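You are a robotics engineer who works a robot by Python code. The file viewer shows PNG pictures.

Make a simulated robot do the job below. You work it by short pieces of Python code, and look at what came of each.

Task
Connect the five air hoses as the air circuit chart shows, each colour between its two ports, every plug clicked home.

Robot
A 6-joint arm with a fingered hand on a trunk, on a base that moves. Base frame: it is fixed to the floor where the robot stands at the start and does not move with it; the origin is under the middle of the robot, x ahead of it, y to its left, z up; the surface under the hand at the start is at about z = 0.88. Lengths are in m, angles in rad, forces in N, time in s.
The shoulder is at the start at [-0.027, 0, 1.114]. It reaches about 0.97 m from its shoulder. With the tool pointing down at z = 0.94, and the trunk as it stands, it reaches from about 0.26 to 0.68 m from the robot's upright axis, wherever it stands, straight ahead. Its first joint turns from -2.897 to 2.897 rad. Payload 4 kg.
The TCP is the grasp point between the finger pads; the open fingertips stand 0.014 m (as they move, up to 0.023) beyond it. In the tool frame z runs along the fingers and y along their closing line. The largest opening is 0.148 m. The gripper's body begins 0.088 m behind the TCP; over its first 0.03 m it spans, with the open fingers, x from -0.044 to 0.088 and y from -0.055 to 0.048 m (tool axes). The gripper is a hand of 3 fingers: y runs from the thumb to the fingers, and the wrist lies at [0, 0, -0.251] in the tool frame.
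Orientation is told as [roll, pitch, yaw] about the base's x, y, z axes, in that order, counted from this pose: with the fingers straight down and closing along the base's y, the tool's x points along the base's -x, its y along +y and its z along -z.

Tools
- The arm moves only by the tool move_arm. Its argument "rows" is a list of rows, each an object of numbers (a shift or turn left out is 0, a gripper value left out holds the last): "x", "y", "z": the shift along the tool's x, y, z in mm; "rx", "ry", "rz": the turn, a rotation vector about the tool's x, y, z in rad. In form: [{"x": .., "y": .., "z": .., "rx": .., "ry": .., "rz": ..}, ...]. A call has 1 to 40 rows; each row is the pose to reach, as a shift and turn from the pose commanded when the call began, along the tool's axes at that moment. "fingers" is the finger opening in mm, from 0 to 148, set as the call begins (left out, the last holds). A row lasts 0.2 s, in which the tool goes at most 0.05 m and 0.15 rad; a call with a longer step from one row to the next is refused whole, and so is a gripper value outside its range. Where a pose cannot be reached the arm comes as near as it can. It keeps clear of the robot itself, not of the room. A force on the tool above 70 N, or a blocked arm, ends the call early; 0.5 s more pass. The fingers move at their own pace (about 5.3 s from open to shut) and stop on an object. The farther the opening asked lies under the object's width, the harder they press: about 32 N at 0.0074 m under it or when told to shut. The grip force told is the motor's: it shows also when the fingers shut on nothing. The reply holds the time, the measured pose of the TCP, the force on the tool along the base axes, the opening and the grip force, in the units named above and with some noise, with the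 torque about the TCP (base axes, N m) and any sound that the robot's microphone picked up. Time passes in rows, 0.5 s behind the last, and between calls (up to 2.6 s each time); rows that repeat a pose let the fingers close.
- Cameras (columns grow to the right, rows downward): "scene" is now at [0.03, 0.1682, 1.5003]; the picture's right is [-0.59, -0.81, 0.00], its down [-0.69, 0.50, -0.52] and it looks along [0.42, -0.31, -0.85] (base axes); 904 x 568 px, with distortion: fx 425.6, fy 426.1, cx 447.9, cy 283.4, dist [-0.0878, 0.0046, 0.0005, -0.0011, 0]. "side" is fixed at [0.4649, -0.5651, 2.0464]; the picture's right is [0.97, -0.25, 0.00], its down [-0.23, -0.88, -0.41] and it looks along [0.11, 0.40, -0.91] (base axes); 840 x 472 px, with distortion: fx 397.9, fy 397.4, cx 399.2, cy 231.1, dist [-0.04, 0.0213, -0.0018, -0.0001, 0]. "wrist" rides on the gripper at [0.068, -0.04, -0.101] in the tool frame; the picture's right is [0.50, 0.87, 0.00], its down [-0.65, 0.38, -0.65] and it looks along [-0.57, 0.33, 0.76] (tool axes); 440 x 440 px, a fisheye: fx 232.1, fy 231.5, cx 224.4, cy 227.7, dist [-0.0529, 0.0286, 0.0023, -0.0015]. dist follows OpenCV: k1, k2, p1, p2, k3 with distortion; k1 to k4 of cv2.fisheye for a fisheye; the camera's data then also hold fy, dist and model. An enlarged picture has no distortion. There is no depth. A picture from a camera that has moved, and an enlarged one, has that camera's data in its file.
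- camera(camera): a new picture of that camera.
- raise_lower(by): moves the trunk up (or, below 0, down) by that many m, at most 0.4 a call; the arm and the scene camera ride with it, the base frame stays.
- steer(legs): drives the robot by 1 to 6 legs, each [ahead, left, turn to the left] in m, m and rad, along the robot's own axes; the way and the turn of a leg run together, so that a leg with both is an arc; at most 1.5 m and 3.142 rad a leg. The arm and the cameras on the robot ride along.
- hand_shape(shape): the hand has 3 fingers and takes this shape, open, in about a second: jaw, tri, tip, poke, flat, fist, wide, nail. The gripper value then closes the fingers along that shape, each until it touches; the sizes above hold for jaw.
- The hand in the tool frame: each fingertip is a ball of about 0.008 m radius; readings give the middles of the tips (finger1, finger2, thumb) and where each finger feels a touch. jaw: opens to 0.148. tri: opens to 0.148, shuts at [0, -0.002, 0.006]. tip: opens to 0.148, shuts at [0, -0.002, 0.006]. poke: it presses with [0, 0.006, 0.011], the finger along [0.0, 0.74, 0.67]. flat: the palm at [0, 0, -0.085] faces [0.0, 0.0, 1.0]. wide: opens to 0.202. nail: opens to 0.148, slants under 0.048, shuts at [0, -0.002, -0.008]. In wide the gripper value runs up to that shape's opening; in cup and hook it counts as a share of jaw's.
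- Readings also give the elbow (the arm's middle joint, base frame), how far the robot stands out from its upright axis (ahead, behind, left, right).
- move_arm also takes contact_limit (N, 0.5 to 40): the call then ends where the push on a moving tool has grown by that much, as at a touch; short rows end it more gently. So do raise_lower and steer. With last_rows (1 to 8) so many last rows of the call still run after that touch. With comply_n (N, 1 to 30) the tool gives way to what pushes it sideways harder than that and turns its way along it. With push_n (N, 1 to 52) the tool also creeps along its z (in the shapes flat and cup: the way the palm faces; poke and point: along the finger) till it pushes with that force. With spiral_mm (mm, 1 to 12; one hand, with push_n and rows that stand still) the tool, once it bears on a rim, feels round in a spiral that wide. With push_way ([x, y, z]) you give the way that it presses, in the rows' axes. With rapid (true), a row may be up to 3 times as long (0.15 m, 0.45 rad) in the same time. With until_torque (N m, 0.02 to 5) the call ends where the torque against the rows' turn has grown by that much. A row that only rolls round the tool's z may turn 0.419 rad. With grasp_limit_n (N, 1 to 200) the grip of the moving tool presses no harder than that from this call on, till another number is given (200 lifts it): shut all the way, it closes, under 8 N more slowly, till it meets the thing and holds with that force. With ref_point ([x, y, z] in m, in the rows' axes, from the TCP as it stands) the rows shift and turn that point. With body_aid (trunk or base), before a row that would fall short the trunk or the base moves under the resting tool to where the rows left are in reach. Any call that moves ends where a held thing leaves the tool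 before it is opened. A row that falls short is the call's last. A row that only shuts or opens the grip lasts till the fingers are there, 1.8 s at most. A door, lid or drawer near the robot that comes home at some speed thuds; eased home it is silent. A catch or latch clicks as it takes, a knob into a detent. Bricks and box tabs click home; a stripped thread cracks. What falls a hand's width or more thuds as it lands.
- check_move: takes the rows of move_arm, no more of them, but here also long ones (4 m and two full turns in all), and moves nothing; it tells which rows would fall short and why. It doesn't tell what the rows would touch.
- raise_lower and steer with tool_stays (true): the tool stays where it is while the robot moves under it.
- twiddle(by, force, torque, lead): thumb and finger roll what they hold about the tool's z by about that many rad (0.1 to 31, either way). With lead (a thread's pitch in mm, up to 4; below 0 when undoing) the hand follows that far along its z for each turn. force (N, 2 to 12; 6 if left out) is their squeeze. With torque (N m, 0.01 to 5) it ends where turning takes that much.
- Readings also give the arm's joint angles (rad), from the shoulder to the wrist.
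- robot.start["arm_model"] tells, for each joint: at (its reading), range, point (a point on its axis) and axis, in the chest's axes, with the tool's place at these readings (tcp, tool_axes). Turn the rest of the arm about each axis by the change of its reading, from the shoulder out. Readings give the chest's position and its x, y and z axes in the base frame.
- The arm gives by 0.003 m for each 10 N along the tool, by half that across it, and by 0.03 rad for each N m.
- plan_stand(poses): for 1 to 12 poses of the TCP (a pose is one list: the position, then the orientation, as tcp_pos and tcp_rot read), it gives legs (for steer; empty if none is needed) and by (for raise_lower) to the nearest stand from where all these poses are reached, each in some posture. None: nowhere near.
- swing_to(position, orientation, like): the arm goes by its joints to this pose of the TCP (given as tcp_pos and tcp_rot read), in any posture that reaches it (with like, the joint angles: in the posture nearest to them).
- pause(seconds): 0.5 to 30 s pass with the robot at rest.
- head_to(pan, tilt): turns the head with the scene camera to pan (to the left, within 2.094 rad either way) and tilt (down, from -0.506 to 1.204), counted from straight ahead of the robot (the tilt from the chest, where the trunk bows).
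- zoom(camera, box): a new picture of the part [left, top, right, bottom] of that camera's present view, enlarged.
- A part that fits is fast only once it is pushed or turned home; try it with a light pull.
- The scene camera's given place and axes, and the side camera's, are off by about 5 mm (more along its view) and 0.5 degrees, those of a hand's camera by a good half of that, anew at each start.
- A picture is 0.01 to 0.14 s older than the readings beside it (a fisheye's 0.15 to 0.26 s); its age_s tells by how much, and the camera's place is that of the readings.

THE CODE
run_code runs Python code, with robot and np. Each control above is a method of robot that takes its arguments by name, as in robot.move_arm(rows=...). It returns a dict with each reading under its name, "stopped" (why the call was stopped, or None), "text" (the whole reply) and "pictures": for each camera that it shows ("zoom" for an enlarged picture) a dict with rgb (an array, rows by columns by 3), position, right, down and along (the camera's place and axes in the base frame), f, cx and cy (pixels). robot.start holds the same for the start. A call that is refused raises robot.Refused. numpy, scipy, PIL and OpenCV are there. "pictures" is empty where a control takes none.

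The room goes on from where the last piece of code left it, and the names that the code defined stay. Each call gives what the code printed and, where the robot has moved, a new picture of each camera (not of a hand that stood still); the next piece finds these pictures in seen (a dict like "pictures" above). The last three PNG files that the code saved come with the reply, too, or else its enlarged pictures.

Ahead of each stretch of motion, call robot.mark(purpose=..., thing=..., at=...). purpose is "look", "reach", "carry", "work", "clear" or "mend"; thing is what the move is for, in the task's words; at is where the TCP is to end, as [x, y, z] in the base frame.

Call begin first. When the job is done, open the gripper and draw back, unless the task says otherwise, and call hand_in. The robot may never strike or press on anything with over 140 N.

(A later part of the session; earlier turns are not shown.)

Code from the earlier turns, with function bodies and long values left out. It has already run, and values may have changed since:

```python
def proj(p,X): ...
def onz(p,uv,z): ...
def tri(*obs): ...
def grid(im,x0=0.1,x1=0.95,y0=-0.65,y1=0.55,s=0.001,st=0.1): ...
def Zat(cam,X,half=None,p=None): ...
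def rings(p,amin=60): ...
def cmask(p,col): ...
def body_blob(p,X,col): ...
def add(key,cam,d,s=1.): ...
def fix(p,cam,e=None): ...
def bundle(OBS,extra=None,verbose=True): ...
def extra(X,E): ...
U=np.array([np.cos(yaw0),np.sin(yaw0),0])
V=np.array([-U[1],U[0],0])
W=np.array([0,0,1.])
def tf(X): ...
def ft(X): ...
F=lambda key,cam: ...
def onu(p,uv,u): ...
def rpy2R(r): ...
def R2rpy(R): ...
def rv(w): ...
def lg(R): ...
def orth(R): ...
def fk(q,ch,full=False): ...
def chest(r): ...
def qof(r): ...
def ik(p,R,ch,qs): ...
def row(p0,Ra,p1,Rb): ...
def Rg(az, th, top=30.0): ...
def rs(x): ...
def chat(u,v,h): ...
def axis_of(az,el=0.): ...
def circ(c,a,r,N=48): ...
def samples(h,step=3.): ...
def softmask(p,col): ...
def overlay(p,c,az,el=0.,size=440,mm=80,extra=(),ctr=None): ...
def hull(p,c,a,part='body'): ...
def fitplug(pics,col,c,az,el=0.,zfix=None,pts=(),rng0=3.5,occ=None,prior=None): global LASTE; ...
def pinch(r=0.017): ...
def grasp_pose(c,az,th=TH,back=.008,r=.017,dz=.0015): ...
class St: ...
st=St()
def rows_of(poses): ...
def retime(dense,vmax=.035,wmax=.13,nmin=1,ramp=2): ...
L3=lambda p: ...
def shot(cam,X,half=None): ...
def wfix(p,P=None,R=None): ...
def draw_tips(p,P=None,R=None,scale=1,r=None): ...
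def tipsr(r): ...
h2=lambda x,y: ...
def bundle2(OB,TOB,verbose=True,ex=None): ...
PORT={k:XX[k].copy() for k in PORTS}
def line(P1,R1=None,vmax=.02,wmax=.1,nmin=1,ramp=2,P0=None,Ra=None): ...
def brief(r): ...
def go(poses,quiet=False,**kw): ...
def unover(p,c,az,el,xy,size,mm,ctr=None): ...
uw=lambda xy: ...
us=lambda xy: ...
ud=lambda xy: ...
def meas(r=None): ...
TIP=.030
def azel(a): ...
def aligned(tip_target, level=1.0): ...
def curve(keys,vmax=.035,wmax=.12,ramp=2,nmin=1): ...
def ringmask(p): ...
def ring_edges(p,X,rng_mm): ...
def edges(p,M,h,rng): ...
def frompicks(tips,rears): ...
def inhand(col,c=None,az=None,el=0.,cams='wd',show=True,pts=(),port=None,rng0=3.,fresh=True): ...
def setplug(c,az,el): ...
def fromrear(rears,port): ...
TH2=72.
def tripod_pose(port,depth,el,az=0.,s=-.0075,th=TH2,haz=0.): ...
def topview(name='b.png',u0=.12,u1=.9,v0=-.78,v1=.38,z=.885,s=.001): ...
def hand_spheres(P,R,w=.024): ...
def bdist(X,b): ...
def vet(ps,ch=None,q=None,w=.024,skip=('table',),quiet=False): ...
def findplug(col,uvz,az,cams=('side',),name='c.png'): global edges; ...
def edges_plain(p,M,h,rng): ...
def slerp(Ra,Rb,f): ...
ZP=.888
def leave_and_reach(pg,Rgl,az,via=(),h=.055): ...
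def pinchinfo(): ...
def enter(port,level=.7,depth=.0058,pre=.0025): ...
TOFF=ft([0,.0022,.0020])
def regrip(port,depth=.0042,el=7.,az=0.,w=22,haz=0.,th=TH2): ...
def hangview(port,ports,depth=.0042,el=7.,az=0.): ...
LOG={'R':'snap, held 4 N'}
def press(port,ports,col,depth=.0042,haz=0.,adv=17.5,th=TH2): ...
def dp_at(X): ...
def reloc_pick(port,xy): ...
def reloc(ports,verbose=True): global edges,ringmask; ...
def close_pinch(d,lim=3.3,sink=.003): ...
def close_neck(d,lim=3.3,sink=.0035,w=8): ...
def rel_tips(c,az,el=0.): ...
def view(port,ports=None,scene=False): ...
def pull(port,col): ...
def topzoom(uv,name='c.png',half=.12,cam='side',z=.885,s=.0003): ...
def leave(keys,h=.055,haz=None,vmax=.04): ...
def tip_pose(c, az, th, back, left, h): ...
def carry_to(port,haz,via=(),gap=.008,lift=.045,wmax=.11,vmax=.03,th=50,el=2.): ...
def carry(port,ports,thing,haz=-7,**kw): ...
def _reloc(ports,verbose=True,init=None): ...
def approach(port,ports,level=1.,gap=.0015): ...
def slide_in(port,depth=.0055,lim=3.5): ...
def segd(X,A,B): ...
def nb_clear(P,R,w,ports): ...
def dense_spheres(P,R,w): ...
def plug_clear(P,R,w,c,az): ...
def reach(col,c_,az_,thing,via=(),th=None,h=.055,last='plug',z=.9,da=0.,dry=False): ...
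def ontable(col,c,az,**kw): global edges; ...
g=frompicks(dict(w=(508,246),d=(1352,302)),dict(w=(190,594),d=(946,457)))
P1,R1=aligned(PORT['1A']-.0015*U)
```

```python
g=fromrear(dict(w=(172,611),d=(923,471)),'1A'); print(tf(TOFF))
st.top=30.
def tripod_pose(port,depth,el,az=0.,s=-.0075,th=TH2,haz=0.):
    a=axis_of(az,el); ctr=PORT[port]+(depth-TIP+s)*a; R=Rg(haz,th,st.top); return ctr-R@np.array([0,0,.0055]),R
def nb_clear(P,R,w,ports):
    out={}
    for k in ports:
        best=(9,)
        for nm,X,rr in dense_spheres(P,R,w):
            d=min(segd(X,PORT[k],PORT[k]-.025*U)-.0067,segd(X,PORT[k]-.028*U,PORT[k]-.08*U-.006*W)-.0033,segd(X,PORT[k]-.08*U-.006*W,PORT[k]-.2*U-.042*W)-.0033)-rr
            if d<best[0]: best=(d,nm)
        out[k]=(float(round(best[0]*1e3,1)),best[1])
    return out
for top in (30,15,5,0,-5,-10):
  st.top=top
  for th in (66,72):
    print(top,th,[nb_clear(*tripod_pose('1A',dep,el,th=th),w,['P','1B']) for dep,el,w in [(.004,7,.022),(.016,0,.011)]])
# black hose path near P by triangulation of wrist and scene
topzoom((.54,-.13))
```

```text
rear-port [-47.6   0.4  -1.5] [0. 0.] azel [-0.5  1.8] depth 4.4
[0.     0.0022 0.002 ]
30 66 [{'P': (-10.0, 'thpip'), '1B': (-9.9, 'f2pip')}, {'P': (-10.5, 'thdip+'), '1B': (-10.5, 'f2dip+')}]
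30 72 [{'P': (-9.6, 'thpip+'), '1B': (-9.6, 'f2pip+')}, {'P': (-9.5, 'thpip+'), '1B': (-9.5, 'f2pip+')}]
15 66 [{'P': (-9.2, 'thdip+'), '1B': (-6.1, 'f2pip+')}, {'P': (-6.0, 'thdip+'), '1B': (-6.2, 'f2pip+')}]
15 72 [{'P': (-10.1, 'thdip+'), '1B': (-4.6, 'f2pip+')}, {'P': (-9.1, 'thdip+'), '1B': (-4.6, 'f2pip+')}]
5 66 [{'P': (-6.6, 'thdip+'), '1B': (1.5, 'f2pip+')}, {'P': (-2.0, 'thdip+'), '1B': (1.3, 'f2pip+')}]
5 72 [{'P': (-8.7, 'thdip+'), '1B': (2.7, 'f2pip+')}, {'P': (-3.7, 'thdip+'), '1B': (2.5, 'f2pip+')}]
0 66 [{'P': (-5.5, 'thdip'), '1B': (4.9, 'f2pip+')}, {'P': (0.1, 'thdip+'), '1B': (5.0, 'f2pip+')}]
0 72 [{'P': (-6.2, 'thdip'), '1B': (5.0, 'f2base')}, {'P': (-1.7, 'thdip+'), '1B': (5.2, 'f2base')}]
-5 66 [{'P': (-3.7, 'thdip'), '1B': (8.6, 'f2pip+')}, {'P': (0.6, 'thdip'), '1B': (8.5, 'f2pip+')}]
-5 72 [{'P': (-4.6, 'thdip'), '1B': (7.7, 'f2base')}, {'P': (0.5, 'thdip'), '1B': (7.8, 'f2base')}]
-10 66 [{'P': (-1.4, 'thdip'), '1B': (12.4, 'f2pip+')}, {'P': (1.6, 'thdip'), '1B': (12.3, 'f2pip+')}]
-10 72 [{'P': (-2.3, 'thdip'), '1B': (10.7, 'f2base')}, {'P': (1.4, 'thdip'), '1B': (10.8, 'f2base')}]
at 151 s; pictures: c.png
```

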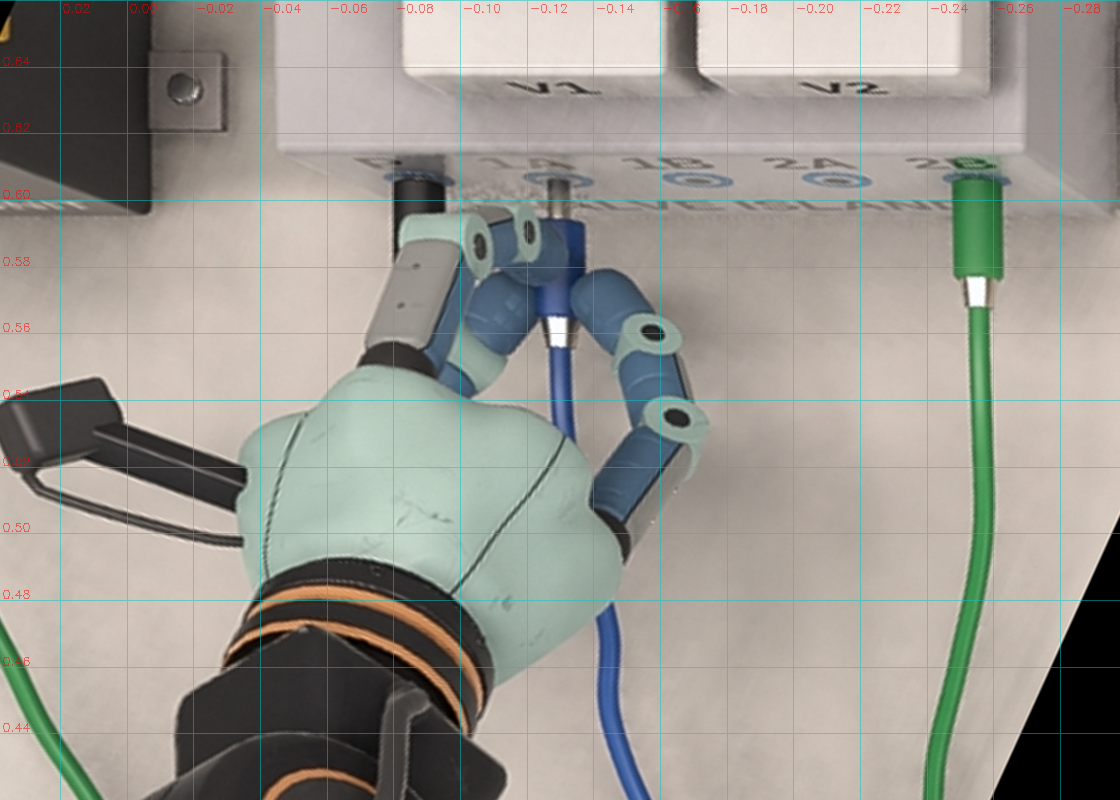

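```python
def regrip_path(port,depth,el,az,haz,th,top,N=None):
    st.top=top
    P2,R2=tripod_pose(port,depth,el,az,haz=haz,th=th); P2=P2-st.dP+TOFF*.5-.0008*U
    P_,R_=st.P.copy(),st.R.copy(); h0,e0=azel(R_[:,2]); th0=90+e0; E=lg(Rg(h0,th0).T@R_)
    k=np.array([0,0,.0055]); c0=P_-.001*U+R_@k; c1=P2+R2@k; dense=[]
    for f in np.linspace(0,1,60):
        fr=1-(1-f)**1.5; ftl=f**1.5
        R=Rg(h0+(haz-h0)*fr,th0+(th-th0)*ftl,30+(top-30)*fr)@rv(E*(1-f)); c=c0+(c1-c0)*f
        dense.append((c-R@k,R))
    return [(P_,R_),(P_-.001*U,R_)]+retime(dense,.006,.12,1,1)
for haz,th,top in [(0,72,-10),(5,72,-10),(6,72,-5),(8,74,0),(8,72,-5)]:
    ps=regrip_path('1A',.0044,7,0,haz,th,top)
    print(haz,th,top,[nb_clear(p+st.dP,R,.022,['P'])['P'][0] for p,R in ps]); vet(ps,w=.022)
    a=axis_of(0,7); c=PORT['1A']+(.0044-TIP)*a
    print('   own',[round(min(min(segd(X,c+.012*a,c-.012*a)-.0067,segd(X,c-.022*a,c-.11*a-.012*W)-.0033)-rr for _,X,rr in dense_spheres(p+st.dP,R,.022))*1e3,1) for p,R in ps])
```

```text
0 72 -10 [-0.6, -0.5, -0.9, -1.3, -1.4, -1.3, -1.1, -0.8, -0.7, -1.2, -1.9]
rows 11 ik err 0.0000 max dq 0.15 qmin [ 0.2   0.45  2.07 -0.82 -1.15  1.56] qmax [ 0.25  0.66  2.21 -0.45 -0.42  1.84] {'valve': (9, 'f1tip', 0), 'vbody': (25, 'f1dip', 0), 'table': (8, 'f2pip', 10)}
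   own [np.float64(-0.1), np.float64(-0.1), np.float64(-0.8), np.float64(-2.2), np.float64(-3.3), np.float64(-3.8), np.float64(-3.7), np.float64(-3.1), np.float64(-1.8), np.float64(-0.1), np.float64(0.9)]
5 72 -10 [-0.6, -0.5, -0.8, -1.1, -1.0, -0.7, -0.3, -0.1, -0.4, -1.1]
rows 10 ik err 0.0000 max dq 0.16 qmin [ 0.2   0.45  2.07 -0.82 -1.15  1.56] qmax [ 0.3   0.67  2.18 -0.6  -0.42  1.88] {'valve': (9, 'f1tip', 0), 'vbody': (25, 'f1dip', 0), 'table': (8, 'f2pip', 9)}
   own [np.float64(-0.1), np.float64(-0.1), np.float64(-0.9), np.float64(-2.4), np.float64(-3.4), np.float64(-3.6), np.float64(-3.1), np.float64(-1.9), np.float64(-0.1), np.float64(1.0)]
6 72 -5 [-0.6, -0.5, -0.8, -1.2, -1.5, -1.6, -1.6, -1.9, -2.5, -3.2]
rows 10 ik err 0.0000 max dq 0.15 qmin [ 0.2   0.45  2.07 -0.82 -1.15  1.56] qmax [ 0.3   0.67  2.17 -0.62 -0.42  1.8 ] {'valve': (9, 'f1tip', 0), 'vbody': (25, 'f1dip', 0), 'table': (9, 'f2pip', 9)}
   own [np.float64(-0.1), np.float64(-0.1), np.float64(-0.9), np.float64(-2.2), np.float64(-3.1), np.float64(-3.2), np.float64(-2.7), np.float64(-1.5), np.float64(0.1), np.float64(1.0)]
8 74 0 [-0.6, -0.5, -0.9, -1.6, -2.1, -2.7, -3.3, -4.1, -4.6]
rows 9 ik err 0.0000 max dq 0.17 qmin [ 0.2   0.45  2.07 -0.82 -1.2   1.56] qmax [ 0.32  0.7   2.15 -0.67 -0.42  1.73] {'valve': (9, 'f1tip', 0), 'vbody': (25, 'f1dip', 0), 'table': (9, 'f2pip', 8)}
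   own [np.float64(-0.1), np.float64(-0.1), np.float64(-1.0), np.float64(-2.3), np.float64(-2.8), np.float64(-2.4), np.float64(-1.3), np.float64(0.3), np.float64(1.2)]
8 72 -5 [-0.6, -0.5, -0.7, -1.1, -1.3, -1.3, -1.3, -1.5, -2.1, -2.7]
rows 10 ik err 0.0000 max dq 0.14 qmin [ 0.2   0.45  2.07 -0.83 -1.15  1.56] qmax [ 0.32  0.68  2.15 -0.68 -0.42  1.82] {'valve': (9, 'f1tip', 0), 'vbody': (25, 'f1dip', 0), 'table': (9, 'f2pip', 9)}
   own [np.float64(-0.1), np.float64(-0.1), np.float64(-0.9), np.float64(-2.2), np.float64(-3.0), np.float64(-3.1), np.float64(-2.6), np.float64(-1.4), np.float64(0.2), np.float64(1.1)]
at 151 s; pictures: none, as the robot has not moved
```

```python
st.rho=0.
def tripod_pose(port,depth,el,az=0.,s=-.0075,th=TH2,haz=0.):
    a=axis_of(az,el); ctr=PORT[port]+(depth-TIP+s)*a; R=rv(U*np.radians(st.rho))@Rg(haz,th,st.top); return ctr-R@np.array([0,0,.0055]),R
def regrip_path(port,depth,el,az,th,rho,top,pw=1.5):
    st.top,st.rho=top,rho
    P2,R2=tripod_pose(port,depth,el,az,th=th); P2=P2-st.dP+toff()*.5-.0008*U
    P_,R_=st.P.copy(),st.R.copy(); h0,e0=azel(R_[:,2]); th0=90+e0; E=lg(Rg(h0,th0).T@R_)
    k=np.array([0,0,.0055]); c0=P_-.001*U+R_@k; c1=P2+R2@k; dense=[]
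    ax=PORT[port]-st.dP; o0=c0-ax; 
    for f in np.linspace(0,1,60):
        fr=1-(1-f)**pw; Rr=rv(U*np.radians(rho*fr))
        R=Rr@Rg(h0*(1-f),th0+(th-th0)*f,30+(top-30)*f**2)@rv(E*(1-f)); c=(ax+Rr@o0)*(1-f)+c1*f
        dense.append((c-R@k,R))
    return [(P_,R_),(P_-.001*U,R_)]+retime(dense,.006,.12,1,1)
def toff(): return rv(U*np.radians(st.rho+30-st.top))@TOFF
def own(ps,port,depth,w=.022,el=7):
    a=axis_of(0,el); c=PORT[port]+(depth-TIP)*a
    return [float(round(min(min(segd(X,c+.012*a,c-.012*a)-.0067,segd(X,c-.022*a,c-.11*a-.012*W)-.0033)-rr for _,X,rr in dense_spheres(p+st.dP,R,w))*1e3,1)) for p,R in ps]
for th,rho,top in [(72,0,30),(70,25,15),(70,30,20),(68,35,25),(68,40,30)]:
    ps=regrip_path('1A',.0044,7,0,th,rho,top)
    print(th,rho,top,np.round(azel(ps[-1][1][:,2]),1),[nb_clear(p+st.dP,R,.022,['P'])['P'][0] for p,R in ps]); vet(ps,w=.022)
    print('   own',own(ps,'1A',.0044))
```

```text
72 0 30 [  0. -18.] [-0.6, -0.5, -2.0, -5.2, -9.8, -8.9, -8.3]
rows 7 ik err 0.0000 max dq 0.19 qmin [ 0.2   0.45  2.07 -0.82 -1.15  1.14] qmax [ 0.25  0.66  2.21 -0.45 -0.42  1.57] {'valve': (9, 'f1tip', 0), 'vbody': (25, 'f1dip', 0), 'table': (29, 'f2pip', 6)}
   own [-0.1, -0.1, -0.4, -0.6, -0.2, 0.8, 1.5]
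70 25 15 [  8.7 -18.1] [-0.6, -0.5, -0.2, 0.1, 0.2, 0.3, 0.5, 0.8, 1.2, 1.3]
rows 10 ik err 0.0000 max dq 0.12 qmin [ 0.2   0.45  2.07 -0.87 -1.14  1.56] qmax [ 0.33  0.68  2.15 -0.71 -0.42  1.93] {'valve': (9, 'f1tip', 0), 'vbody': (25, 'f1dip', 0), 'table': (8, 'f2pip', 9)}
   own [-0.1, -0.1, -0.4, -1.0, -1.4, -1.5, -1.2, -0.6, 0.3, 0.9]
70 30 20 [ 10.3 -17.2] [-0.6, -0.5, -0.1, 0.6, 1.1, 1.5, 1.7, 1.9, 1.9, 1.7]
rows 10 ik err 0.0000 max dq 0.12 qmin [ 0.2   0.45  2.07 -0.92 -1.16  1.56] qmax [ 0.35  0.69  2.13 -0.75 -0.42  1.94] {'valve': (9, 'f1tip', 0), 'vbody': (25, 'f1dip', 0), 'table': (7, 'f2pip', 9)}
   own [-0.1, -0.1, -0.4, -1.0, -1.4, -1.5, -1.3, -0.7, 0.3, 1.0]
68 35 25 [ 13.  -17.9] [-0.6, -0.5, 0.1, 1.2, 2.1, 2.8, 3.3, 3.6, 3.3, 2.6]
rows 10 ik err 0.0000 max dq 0.11 qmin [ 0.2   0.45  2.07 -0.98 -1.15  1.56] qmax [ 0.37  0.69  2.11 -0.81 -0.42  1.98] {'valve': (9, 'f1tip', 0), 'vbody': (25, 'f1dip', 0), 'table': (7, 'f2pip', 9)}
   own [-0.1, -0.1, -0.4, -1.0, -1.4, -1.5, -1.4, -0.8, 0.2, 1.0]
68 40 30 [ 14.6 -16.7] [-0.6, -0.5, 0.2, 1.6, 2.8, 3.7, 4.4, 4.7, 4.2, 3.0]
rows 10 ik err 0.0000 max dq 0.12 qmin [ 0.2   0.45  2.06 -1.02 -1.18  1.56] qmax [ 0.38  0.71  2.09 -0.81 -0.42  2.  ] {'valve': (9, 'f1tip', 0), 'vbody': (25, 'f1dip', 0), 'table': (6, 'f2pip', 9)}
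   own [-0.1, -0.1, -0.4, -1.0, -1.4, -1.6, -1.4, -0.9, 0.2, 1.1]
at 151 s; pictures: none, as the robot has not moved
```

```python
def regrip(port,depth=.0042,el=7.,az=0.,w=22,th=TH2,rho=0.,top=30.):
    ps=regrip_path(port,depth,el,az,th,rho,top); st.th=th
    robot.mark(purpose='reach',thing='plug in port %s: firm grip to press it home'%port,at=L3(ps[-1][0]))
    return go(ps,fingers=w)
def press(port,ports,col,depth=.0042,haz=0.,adv=17.5):
    P3,R3=tripod_pose(port,depth,0.,haz=haz,th=st.th); P3=P3-st.dP+toff()
    robot.mark(purpose='work',thing='press %s hose plug home in %s'%(col,port),at=L3(P3+.012*U))
    r=go(line(P3,R3,vmax=.002,ramp=0,nmin=3)+[(P3,R3)],fingers=0,grasp_limit_n=20)
    t=r.get('touch')
    if not(t and all(t)): print('not all fingers touch'); return False
    r=go([(P3+d*U/1000,R3) for d in np.linspace(0,adv,9)[1:]],contact_limit=15)
    snap='snap' in r['text'] or 'click' in r['text']; Fu=tf(r['contact_force'])[0]
    if snap:
        back=(-Fu*.46+3.1)/1000; P_=st.P.copy()
        robot.mark(purpose='work',thing='light pull on %s hose plug in %s'%(col,port),at=L3(P_-back*U))
        r=go([(P_-back*f*U,R3) for f in [.4,.8,1]]); LOG[port]='snap, pull %.1f N'%tf(r['contact_force'])[0]
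    reloc(ports); setplug(PORT[port]+(.016-TIP)*U,0,0); view(port); return snap
r=regrip('1A',.0044,el=7,az=0,th=70,rho=25,top=20)
hangview('1A',['1A'],.0044,7,0)
```

```text
t 153.5 tcp [ 0.5583 -0.154   0.933 ] err [ 1.8  0.1 -0.4] rot [ 0.     0.005 -0.003] F [-1.2  0.1 -0.1] w 0.0211 g 0.0 q [ 0.33  0.68  2.14 -0.71 -1.13  1.85]
    tips [[15.8, 8.8, 5.3], [-16.9, 8.8, 6.2], [0.1, -18.5, 6.3]] touch None
reloc [1.49 1.89 1.68] r 9.34 [83] good 83
model px: w tip [435. 242.] rear [275. 643.]  d tip [1323.  294.] rear [926. 480.]
predicted tip - port [4.4 0.  0.5] azel 0.0 7.0
at 154 s; pictures: scene, wrist, side, a.png
```

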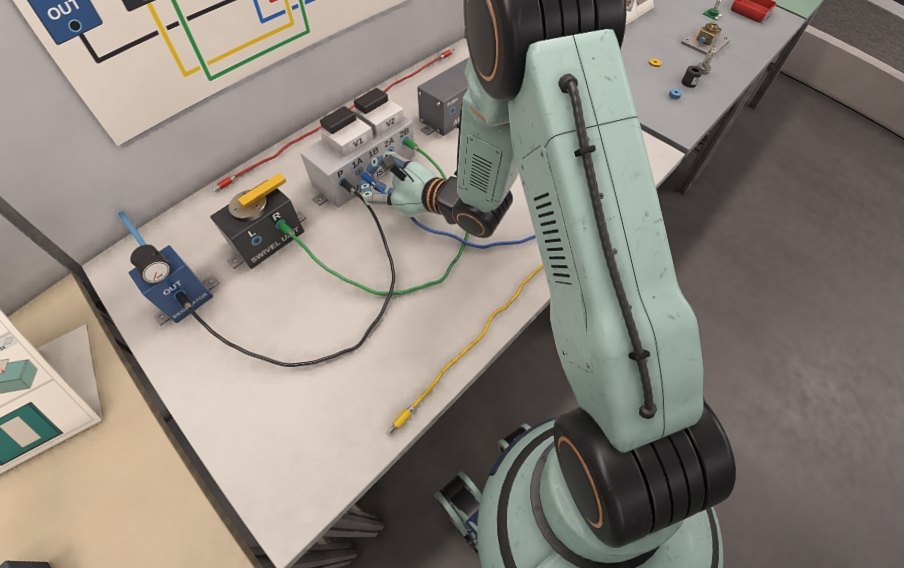

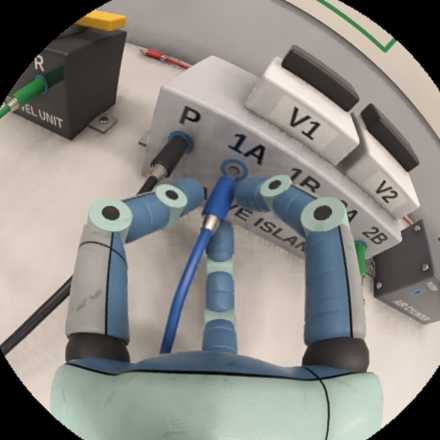

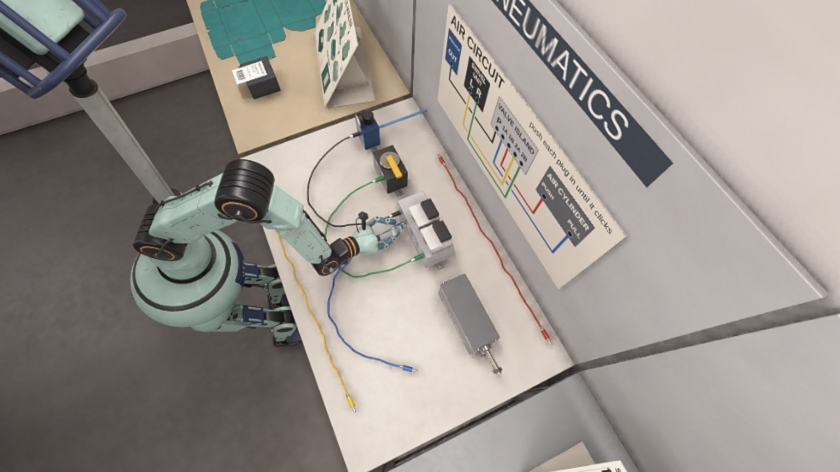

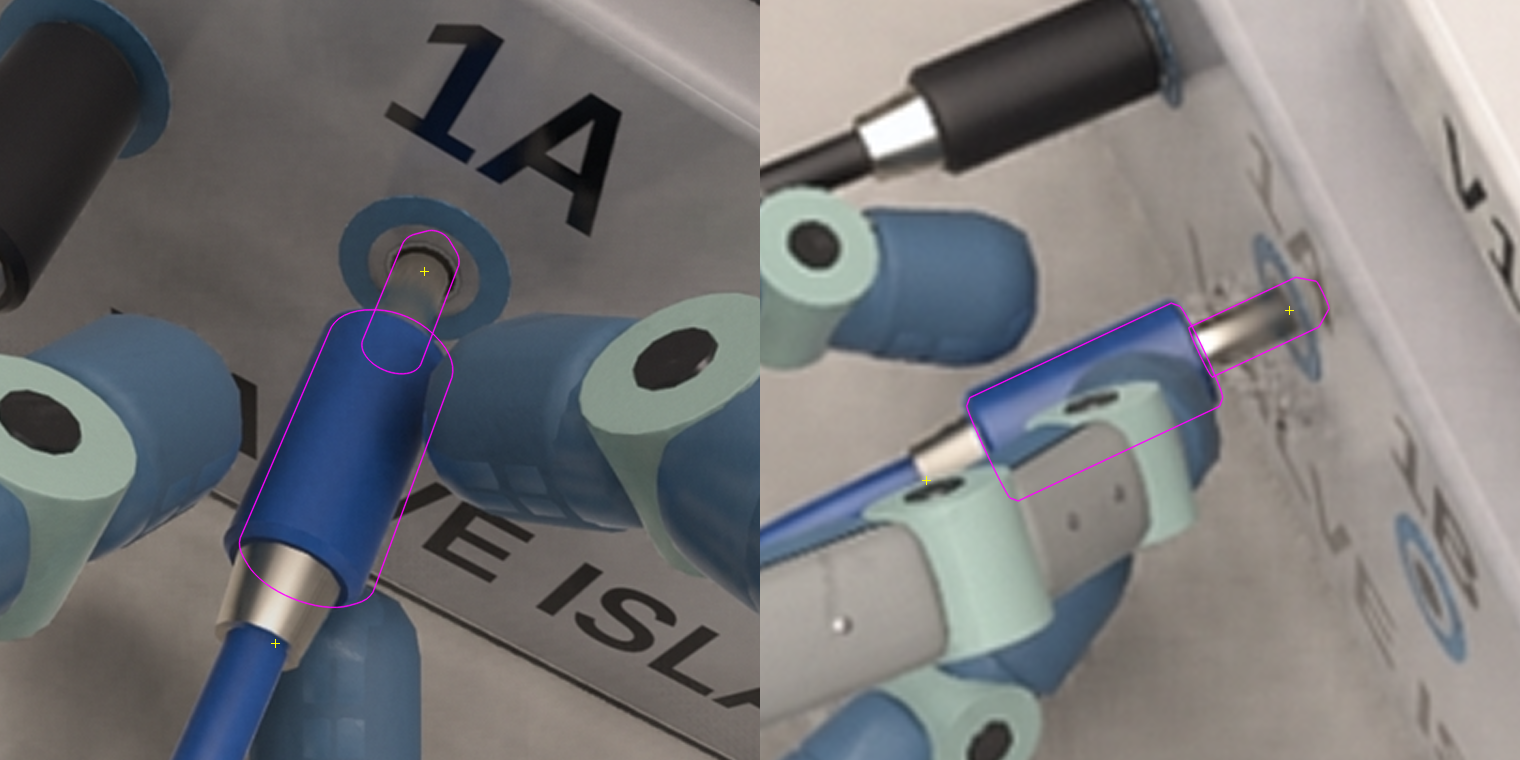

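```python
print(press('1A',['1A'],'blue',depth=.0042)); print(LOG)
```

```text
t 154.8 tcp [ 0.5571 -0.153   0.9399] err [1.2 0.6 1.7] rot [-0.     0.003 -0.   ] F [-0.1 -0.4  0.7] w 0.0111 g 20.1 q [ 0.33  0.66  2.14 -0.71 -1.13  1.86]
    tips [[8.4, 4.9, 3.3], [-12.3, 7.6, 5.3], [0.3, -10.5, 5.0]] touch [[0.0052, 0.0027, 0.0061], [-0.008, 0.0046, 0.0033], [-0.0011, -0.0057, 0.0052]]
t 156.9 tcp [ 0.5709 -0.153   0.9409] err [-2.4  0.6  2.7] rot [-0.001  0.004 -0.002] F [-9.4 -0.6  2.9] w 0.0108 g 20.2 q [ 0.31  0.67  2.1  -0.7  -1.1   1.87]
    tips [[8.0, 5.0, 3.7], [-12.5, 7.0, 5.0], [0.3, -10.5, 5.0]] touch [[0.0041, 0.0032, 0.007], [-0.0091, 0.004, 0.0041], [-0.0001, -0.007, 0.0046]]
    !! heard: snap
t 157.7 tcp [ 0.57   -0.1537  0.94  ] err [ 4.1 -0.1  1.8] rot [-0.001  0.001 -0.   ] F [ 2.9 -0.6  2. ] w 0.0103 g 20.2 q [ 0.32  0.67  2.11 -0.7  -1.11  1.87]
    tips [[7.7, 4.5, 5.0], [-11.9, 7.9, 4.8], [0.3, -10.5, 5.0]] touch [[0.0042, 0.0035, 0.0076], [-0.008, 0.0052, 0.004], [-0.0014, -0.0073, 0.005]]
reloc [3.09 0.56 1.9 ] r 9.66 [3] good 3
model px: w tip [427. 256.] rear [287. 625.]  d tip [1323.  304.] rear [924. 469.]
predicted tip - port [16. -0.  0.] azel 0.0 -0.0
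True
{'R': 'snap, held 4 N', '2B': 'snap, pull 6.1 N', 'OUT': 'snap, pull 3.5 N', 'P': 'snap, pull 6.1 N', '1A': 'snap, pull 2.9 N'}
at 158 s; pictures: scene, wrist, side, a.png
```

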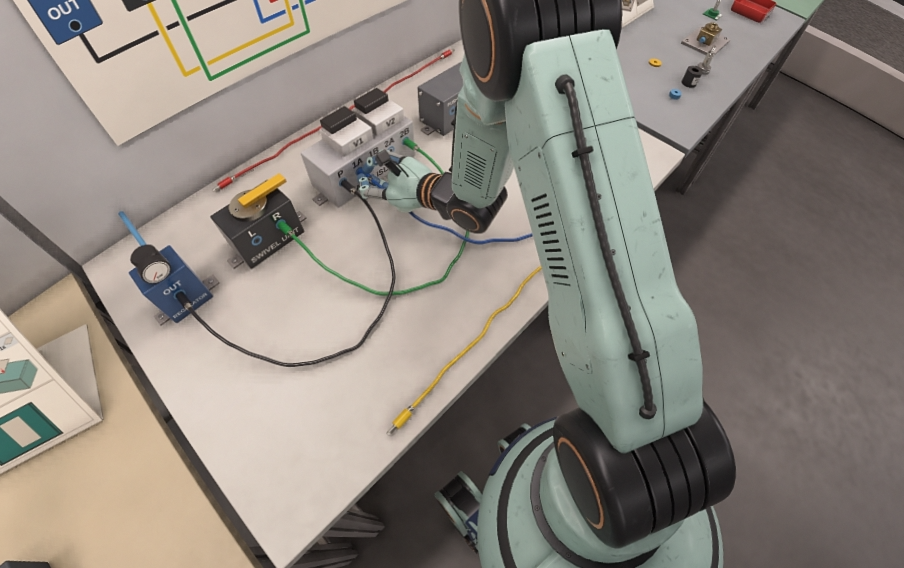

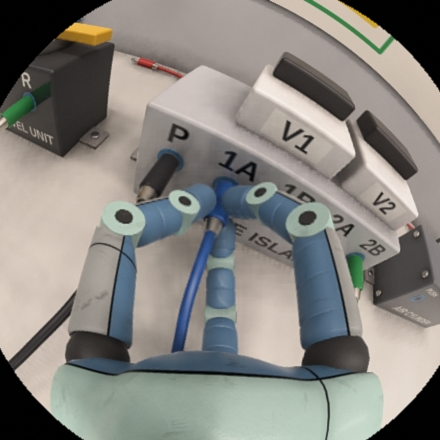

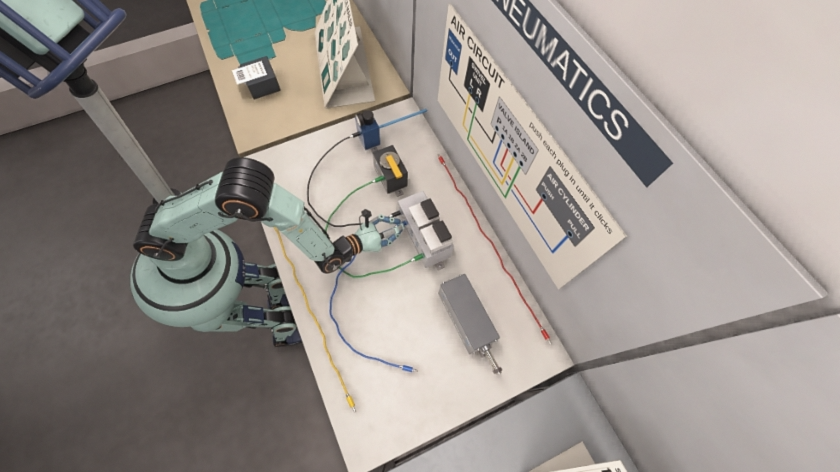

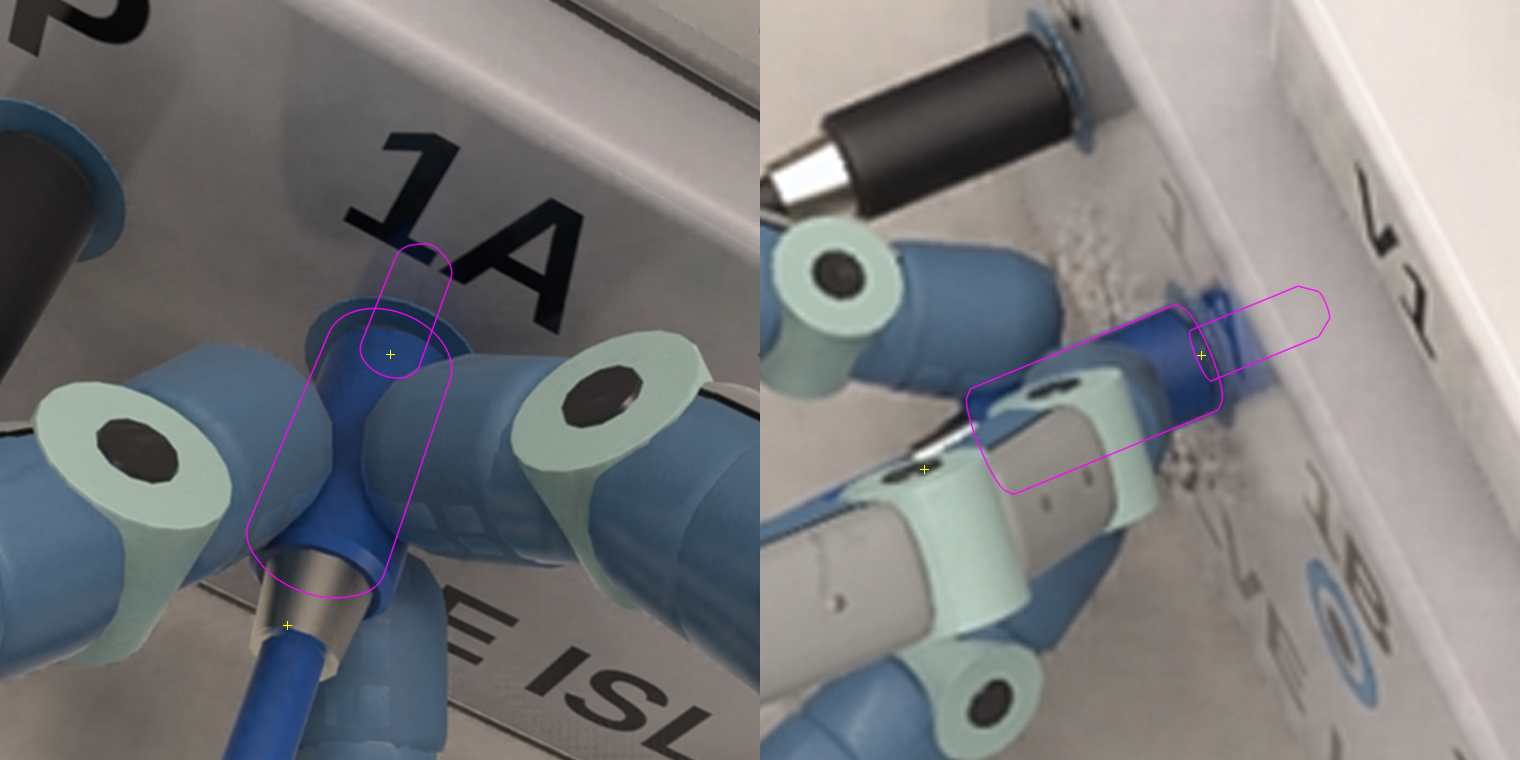

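```python
p=fix(seen['side'],'side'); X=tf(onz(p,(407,368),ZP)); print(X)
cbR,abR=findplug('b',X[:2],-35,cams=('side',))
def out_keys(Pr,h,th=64):
    roll=st.rho+30-st.top
    if abs(roll)<5: return [(Pr-.018*U+h*W,Rg(0,th))]
    d=rv(U*np.radians(roll*.8))@W
    return [(Pr-.008*U+.022*d,slerp(st.R,Rg(0,th),.3)),(Pr-.018*U+h*W+.016*np.sign(d@V)*V,slerp(st.R,Rg(0,th),.7))]
def leave_and_reach(pg,Rgl,az,via=(),h=.055):
    a=axis_of(az); P_,R_=st.P.copy(),st.R.copy(); Pr=P_+.002*U
    st.P=Pr; ps=curve(out_keys(Pr,h)+list(via)+[(pg-.025*a+.035*W,Rgl),(pg,Rgl)],vmax=.04,wmax=.125,ramp=3); st.P=P_
    return [(Pr,R_)]*2,ps
reach('b',cbR,abR,'blue hose plug (other end)',via=[(ft([.47,-.36,1.0]),Rg(-17,57))],th=52,last='blue hose plug in 1A',dry=True)
topview()
```

```text
[ 0.4205 -0.5409  0.888 ]
found b [ 0.421  -0.5429  0.888 ] -37.6 [75] 0.21
rows 18 ik err 0.0000 max dq 0.10 qmin [ 0.32  0.39  1.78 -0.88 -1.1   1.51] qmax [ 0.83  0.74  2.22 -0.66 -0.49  1.84] {'valve': (8, 'f1tip', 0), 'vbody': (27, 'f1tip', 0), 'table': (13, 'f2pip', 17)}
at 158 s; pictures: c.png, b.png
```

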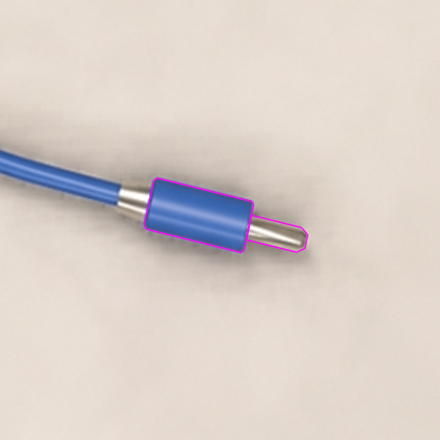

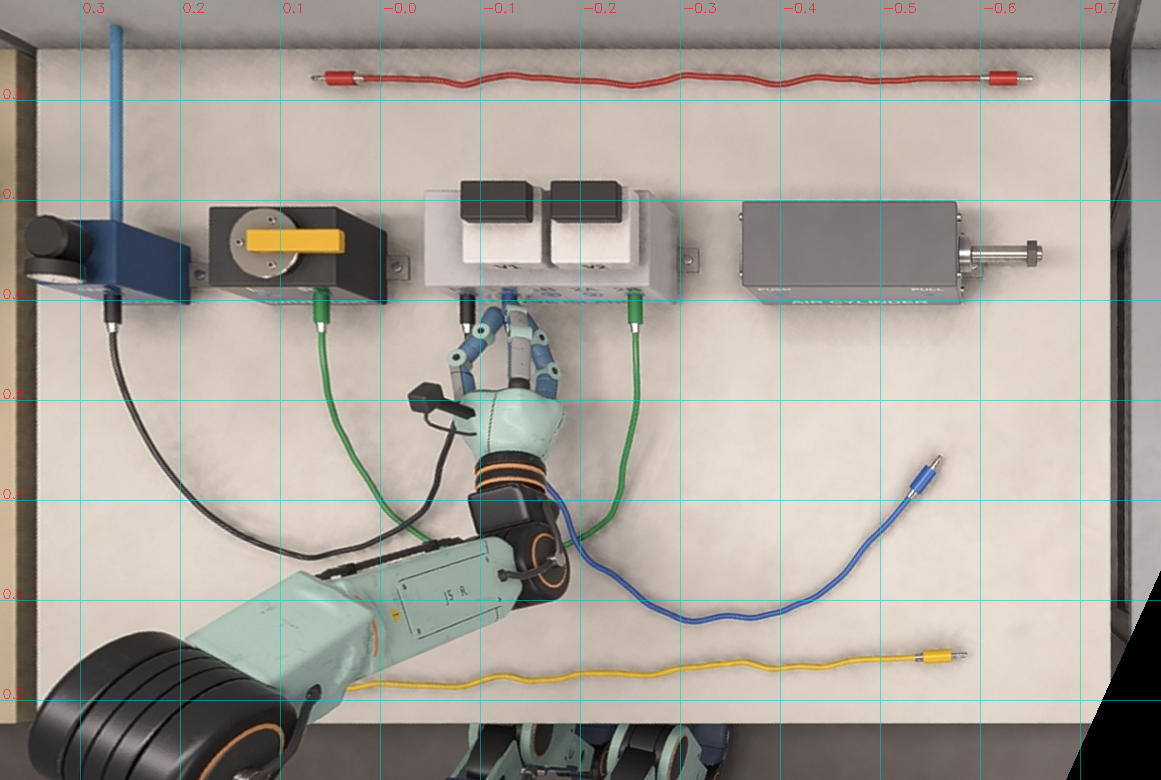

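```python
ok=reach('b',cbR,abR,'blue hose plug (other end)',via=[(ft([.47,-.36,1.0]),Rg(-17,57))],th=52,last='blue hose plug in 1A')
st.rho,st.top=0.,30.
```

```text
rows 18 ik err 0.0000 max dq 0.10 qmin [ 0.32  0.39  1.78 -0.88 -1.1   1.51] qmax [ 0.83  0.74  2.22 -0.66 -0.49  1.84] {'valve': (8, 'f1tip', 0), 'vbody': (27, 'f1tip', 0), 'table': (13, 'f2pip', 17)}
t 162.6 tcp [ 0.4136 -0.5386  0.9013] err [1.4 1.1 1.3] rot [-0.    -0.002 -0.004] F [-0.   0.3  0.1] w 0.0242 g 0.2 q [ 0.8   0.74  1.78 -0.7  -0.49  1.58]
    tips [[17.5, 10.6, 5.5], [-16.8, 9.1, 5.6], [-0.2, -19.7, 5.9]] touch [None, None, [-0.0046, -0.0212, 0.0147]]
at 163 s; pictures: scene, wrist, side
```

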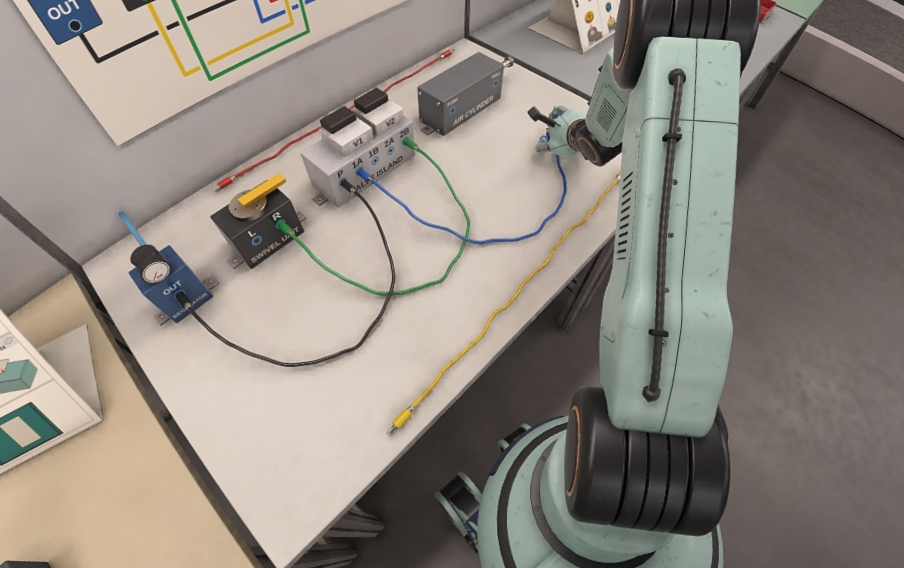

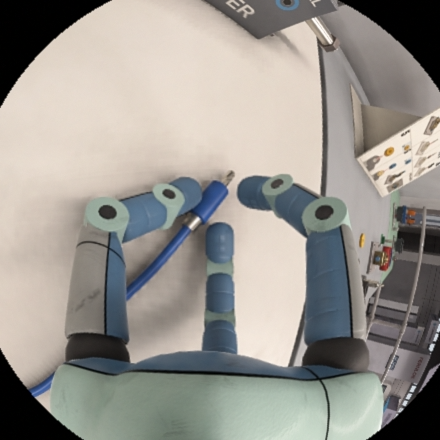

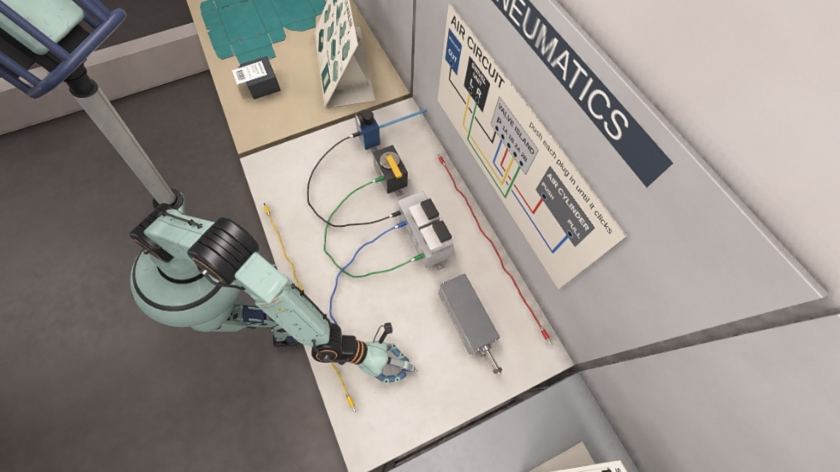

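```python
c,az,d=ontable('b',cbR-st.dP,abR)
```

```text
on table [ 0.4179 -0.5406  0.8872] -38.5 [68] 0.09 hand should go: along -2.5 left 2.9
at 163 s; pictures: c.png
```

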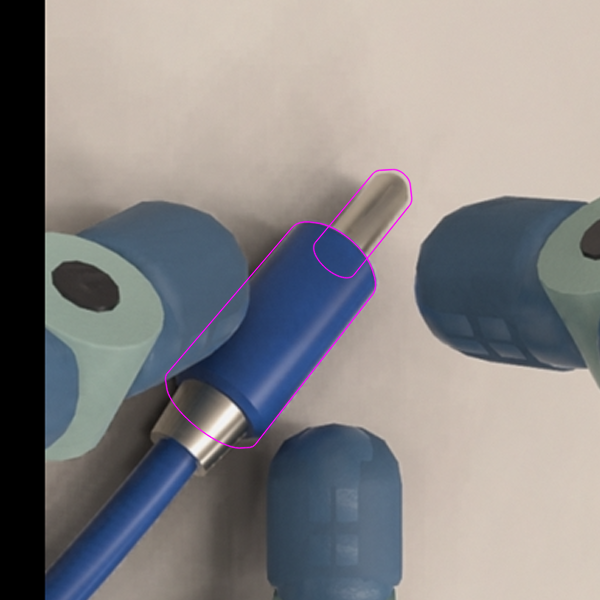

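```python
def carry_to(port,haz,via=(),gap=.008,lift=.045,wmax=.11,vmax=.03,th=50,el=2.,pre=(-.02,0,.004),f0=.04,l0=(0,0)):
    R1=Rg(haz,th); tp=np.array(st.last['fingertips']); mid=(tp[1]+tp[2])/2; back=(st.ct-mid)@st.at
    a=axis_of(0,el); P1=PORT[port]-gap*U-(TIP+back)*a+.003*W-R1@mid-dp_at(PORT[port])
    ps=curve([(st.P+ft([l0[0],l0[1],lift]),slerp(st.R,R1,f0))]+list(via)+[(P1+ft(pre),slerp(R1,st.R,.03)),(P1,R1)],wmax=wmax,vmax=vmax,ramp=3)
    return ps+[ps[-1]],R1.T@a,mid+R1.T@(back*a-.003*W)
if close_pinch(d):
    carry('PULL',['PULL'],'blue hose plug to port PULL',haz=-5,lift=.035,th=48,via=[(ft([.49,-.556,.975]),Rg(-18,50))],pre=(-.006,0,.022),gap=.009)
```

```text
t 163.6 tcp [ 0.4135 -0.535   0.8984] err [1.4 0.9 1.4] rot [-0.002 -0.001 -0.002] F [0.2 0.3 1.3] w 0.0151 g 2.9 q [ 0.8   0.74  1.79 -0.68 -0.5   1.56]
    tips [[9.3, 5.2, 3.7], [-13.3, 8.6, 4.8], [-0.2, -14.6, 5.1]] touch [None, [-0.0092, 0.0019, 0.006], [-0.0038, -0.01, 0.0072]]
pinch dist 26.6 ok True
rows 12 ik err 0.0000 max dq 0.30 qmin [ 0.78  0.67  1.   -2.01 -0.76  1.58] qmax [ 0.84  0.99  1.8  -0.71 -0.47  2.61] {'cyl': (25, 'f1tip', 10), 'table': (16, 'thpip', 0)}
t 166.1 tcp [ 0.5507 -0.5532  0.9447] err [ 2.   1.3 -0.2] rot [ 0.001  0.006 -0.   ] F [-1.1 -0.4 -0.7] w 0.0137 g 2.8 q [ 0.78  1.    0.99 -2.01 -0.76  2.61]
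    tips [[8.3, 5.7, 4.0], [-13.0, 8.1, 6.2], [-0.1, -14.1, 5.3]] touch [None, [-0.0104, 0.0022, 0.0069], [-0.0043, -0.0093, 0.0059]]
reloc [4.5  1.37 2.13] r 9.33 [111] good 111
model px: w tip [487. 237.] rear [191. 633.]  d tip [1320.  293.] rear [929. 482.]
predicted tip - port [-7.3 -0.   1.3] azel -0.0 2.0
at 167 s; pictures: scene, wrist, side, a.png
```

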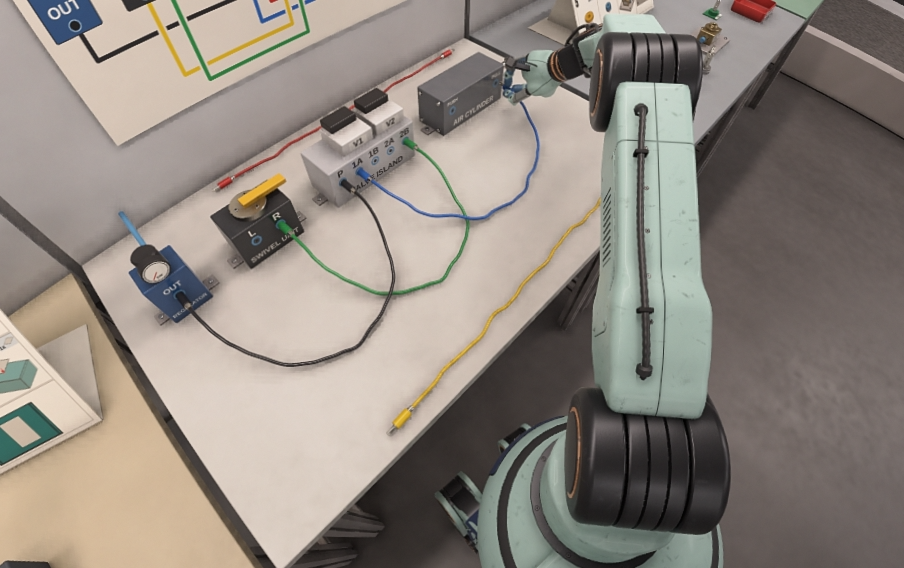

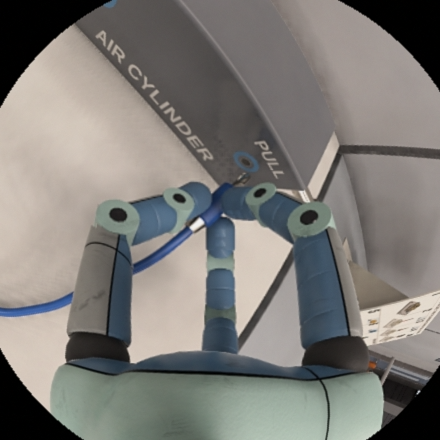

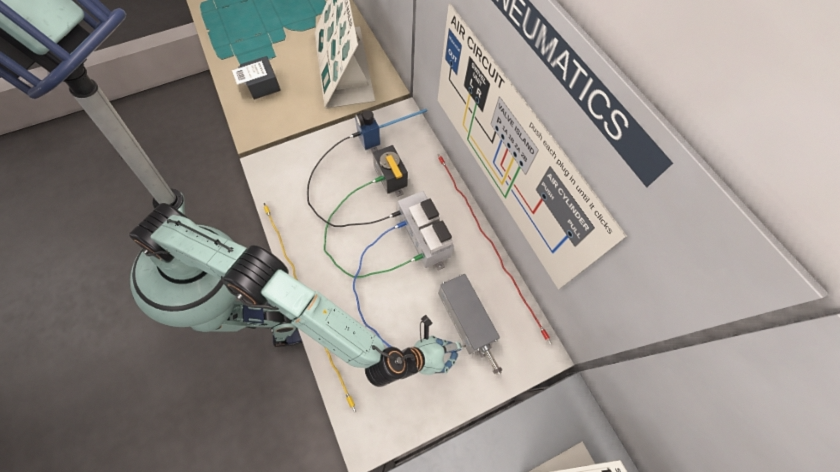

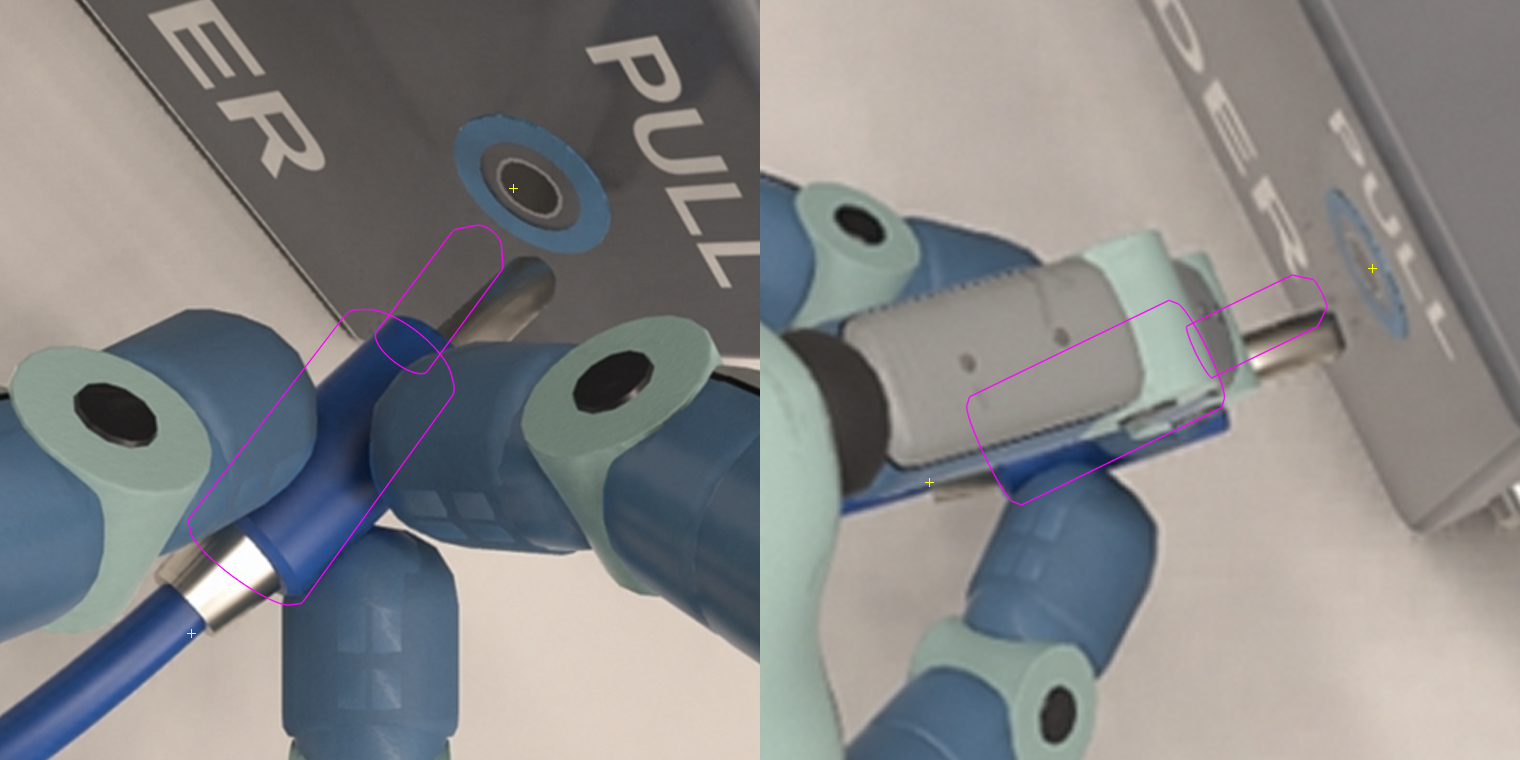

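```python
view('PULL',['PULL'],scene=True)
```

```text
reloc [3.45 1.86 1.01] r 9.45 [118] good 118
model px: w tip [487. 237.] rear [191. 633.]  d tip [1320.  293.] rear [929. 482.]
predicted tip - port [-8.3  0.5  0.2] azel -0.0 2.0
at 170 s; pictures: a.png
```

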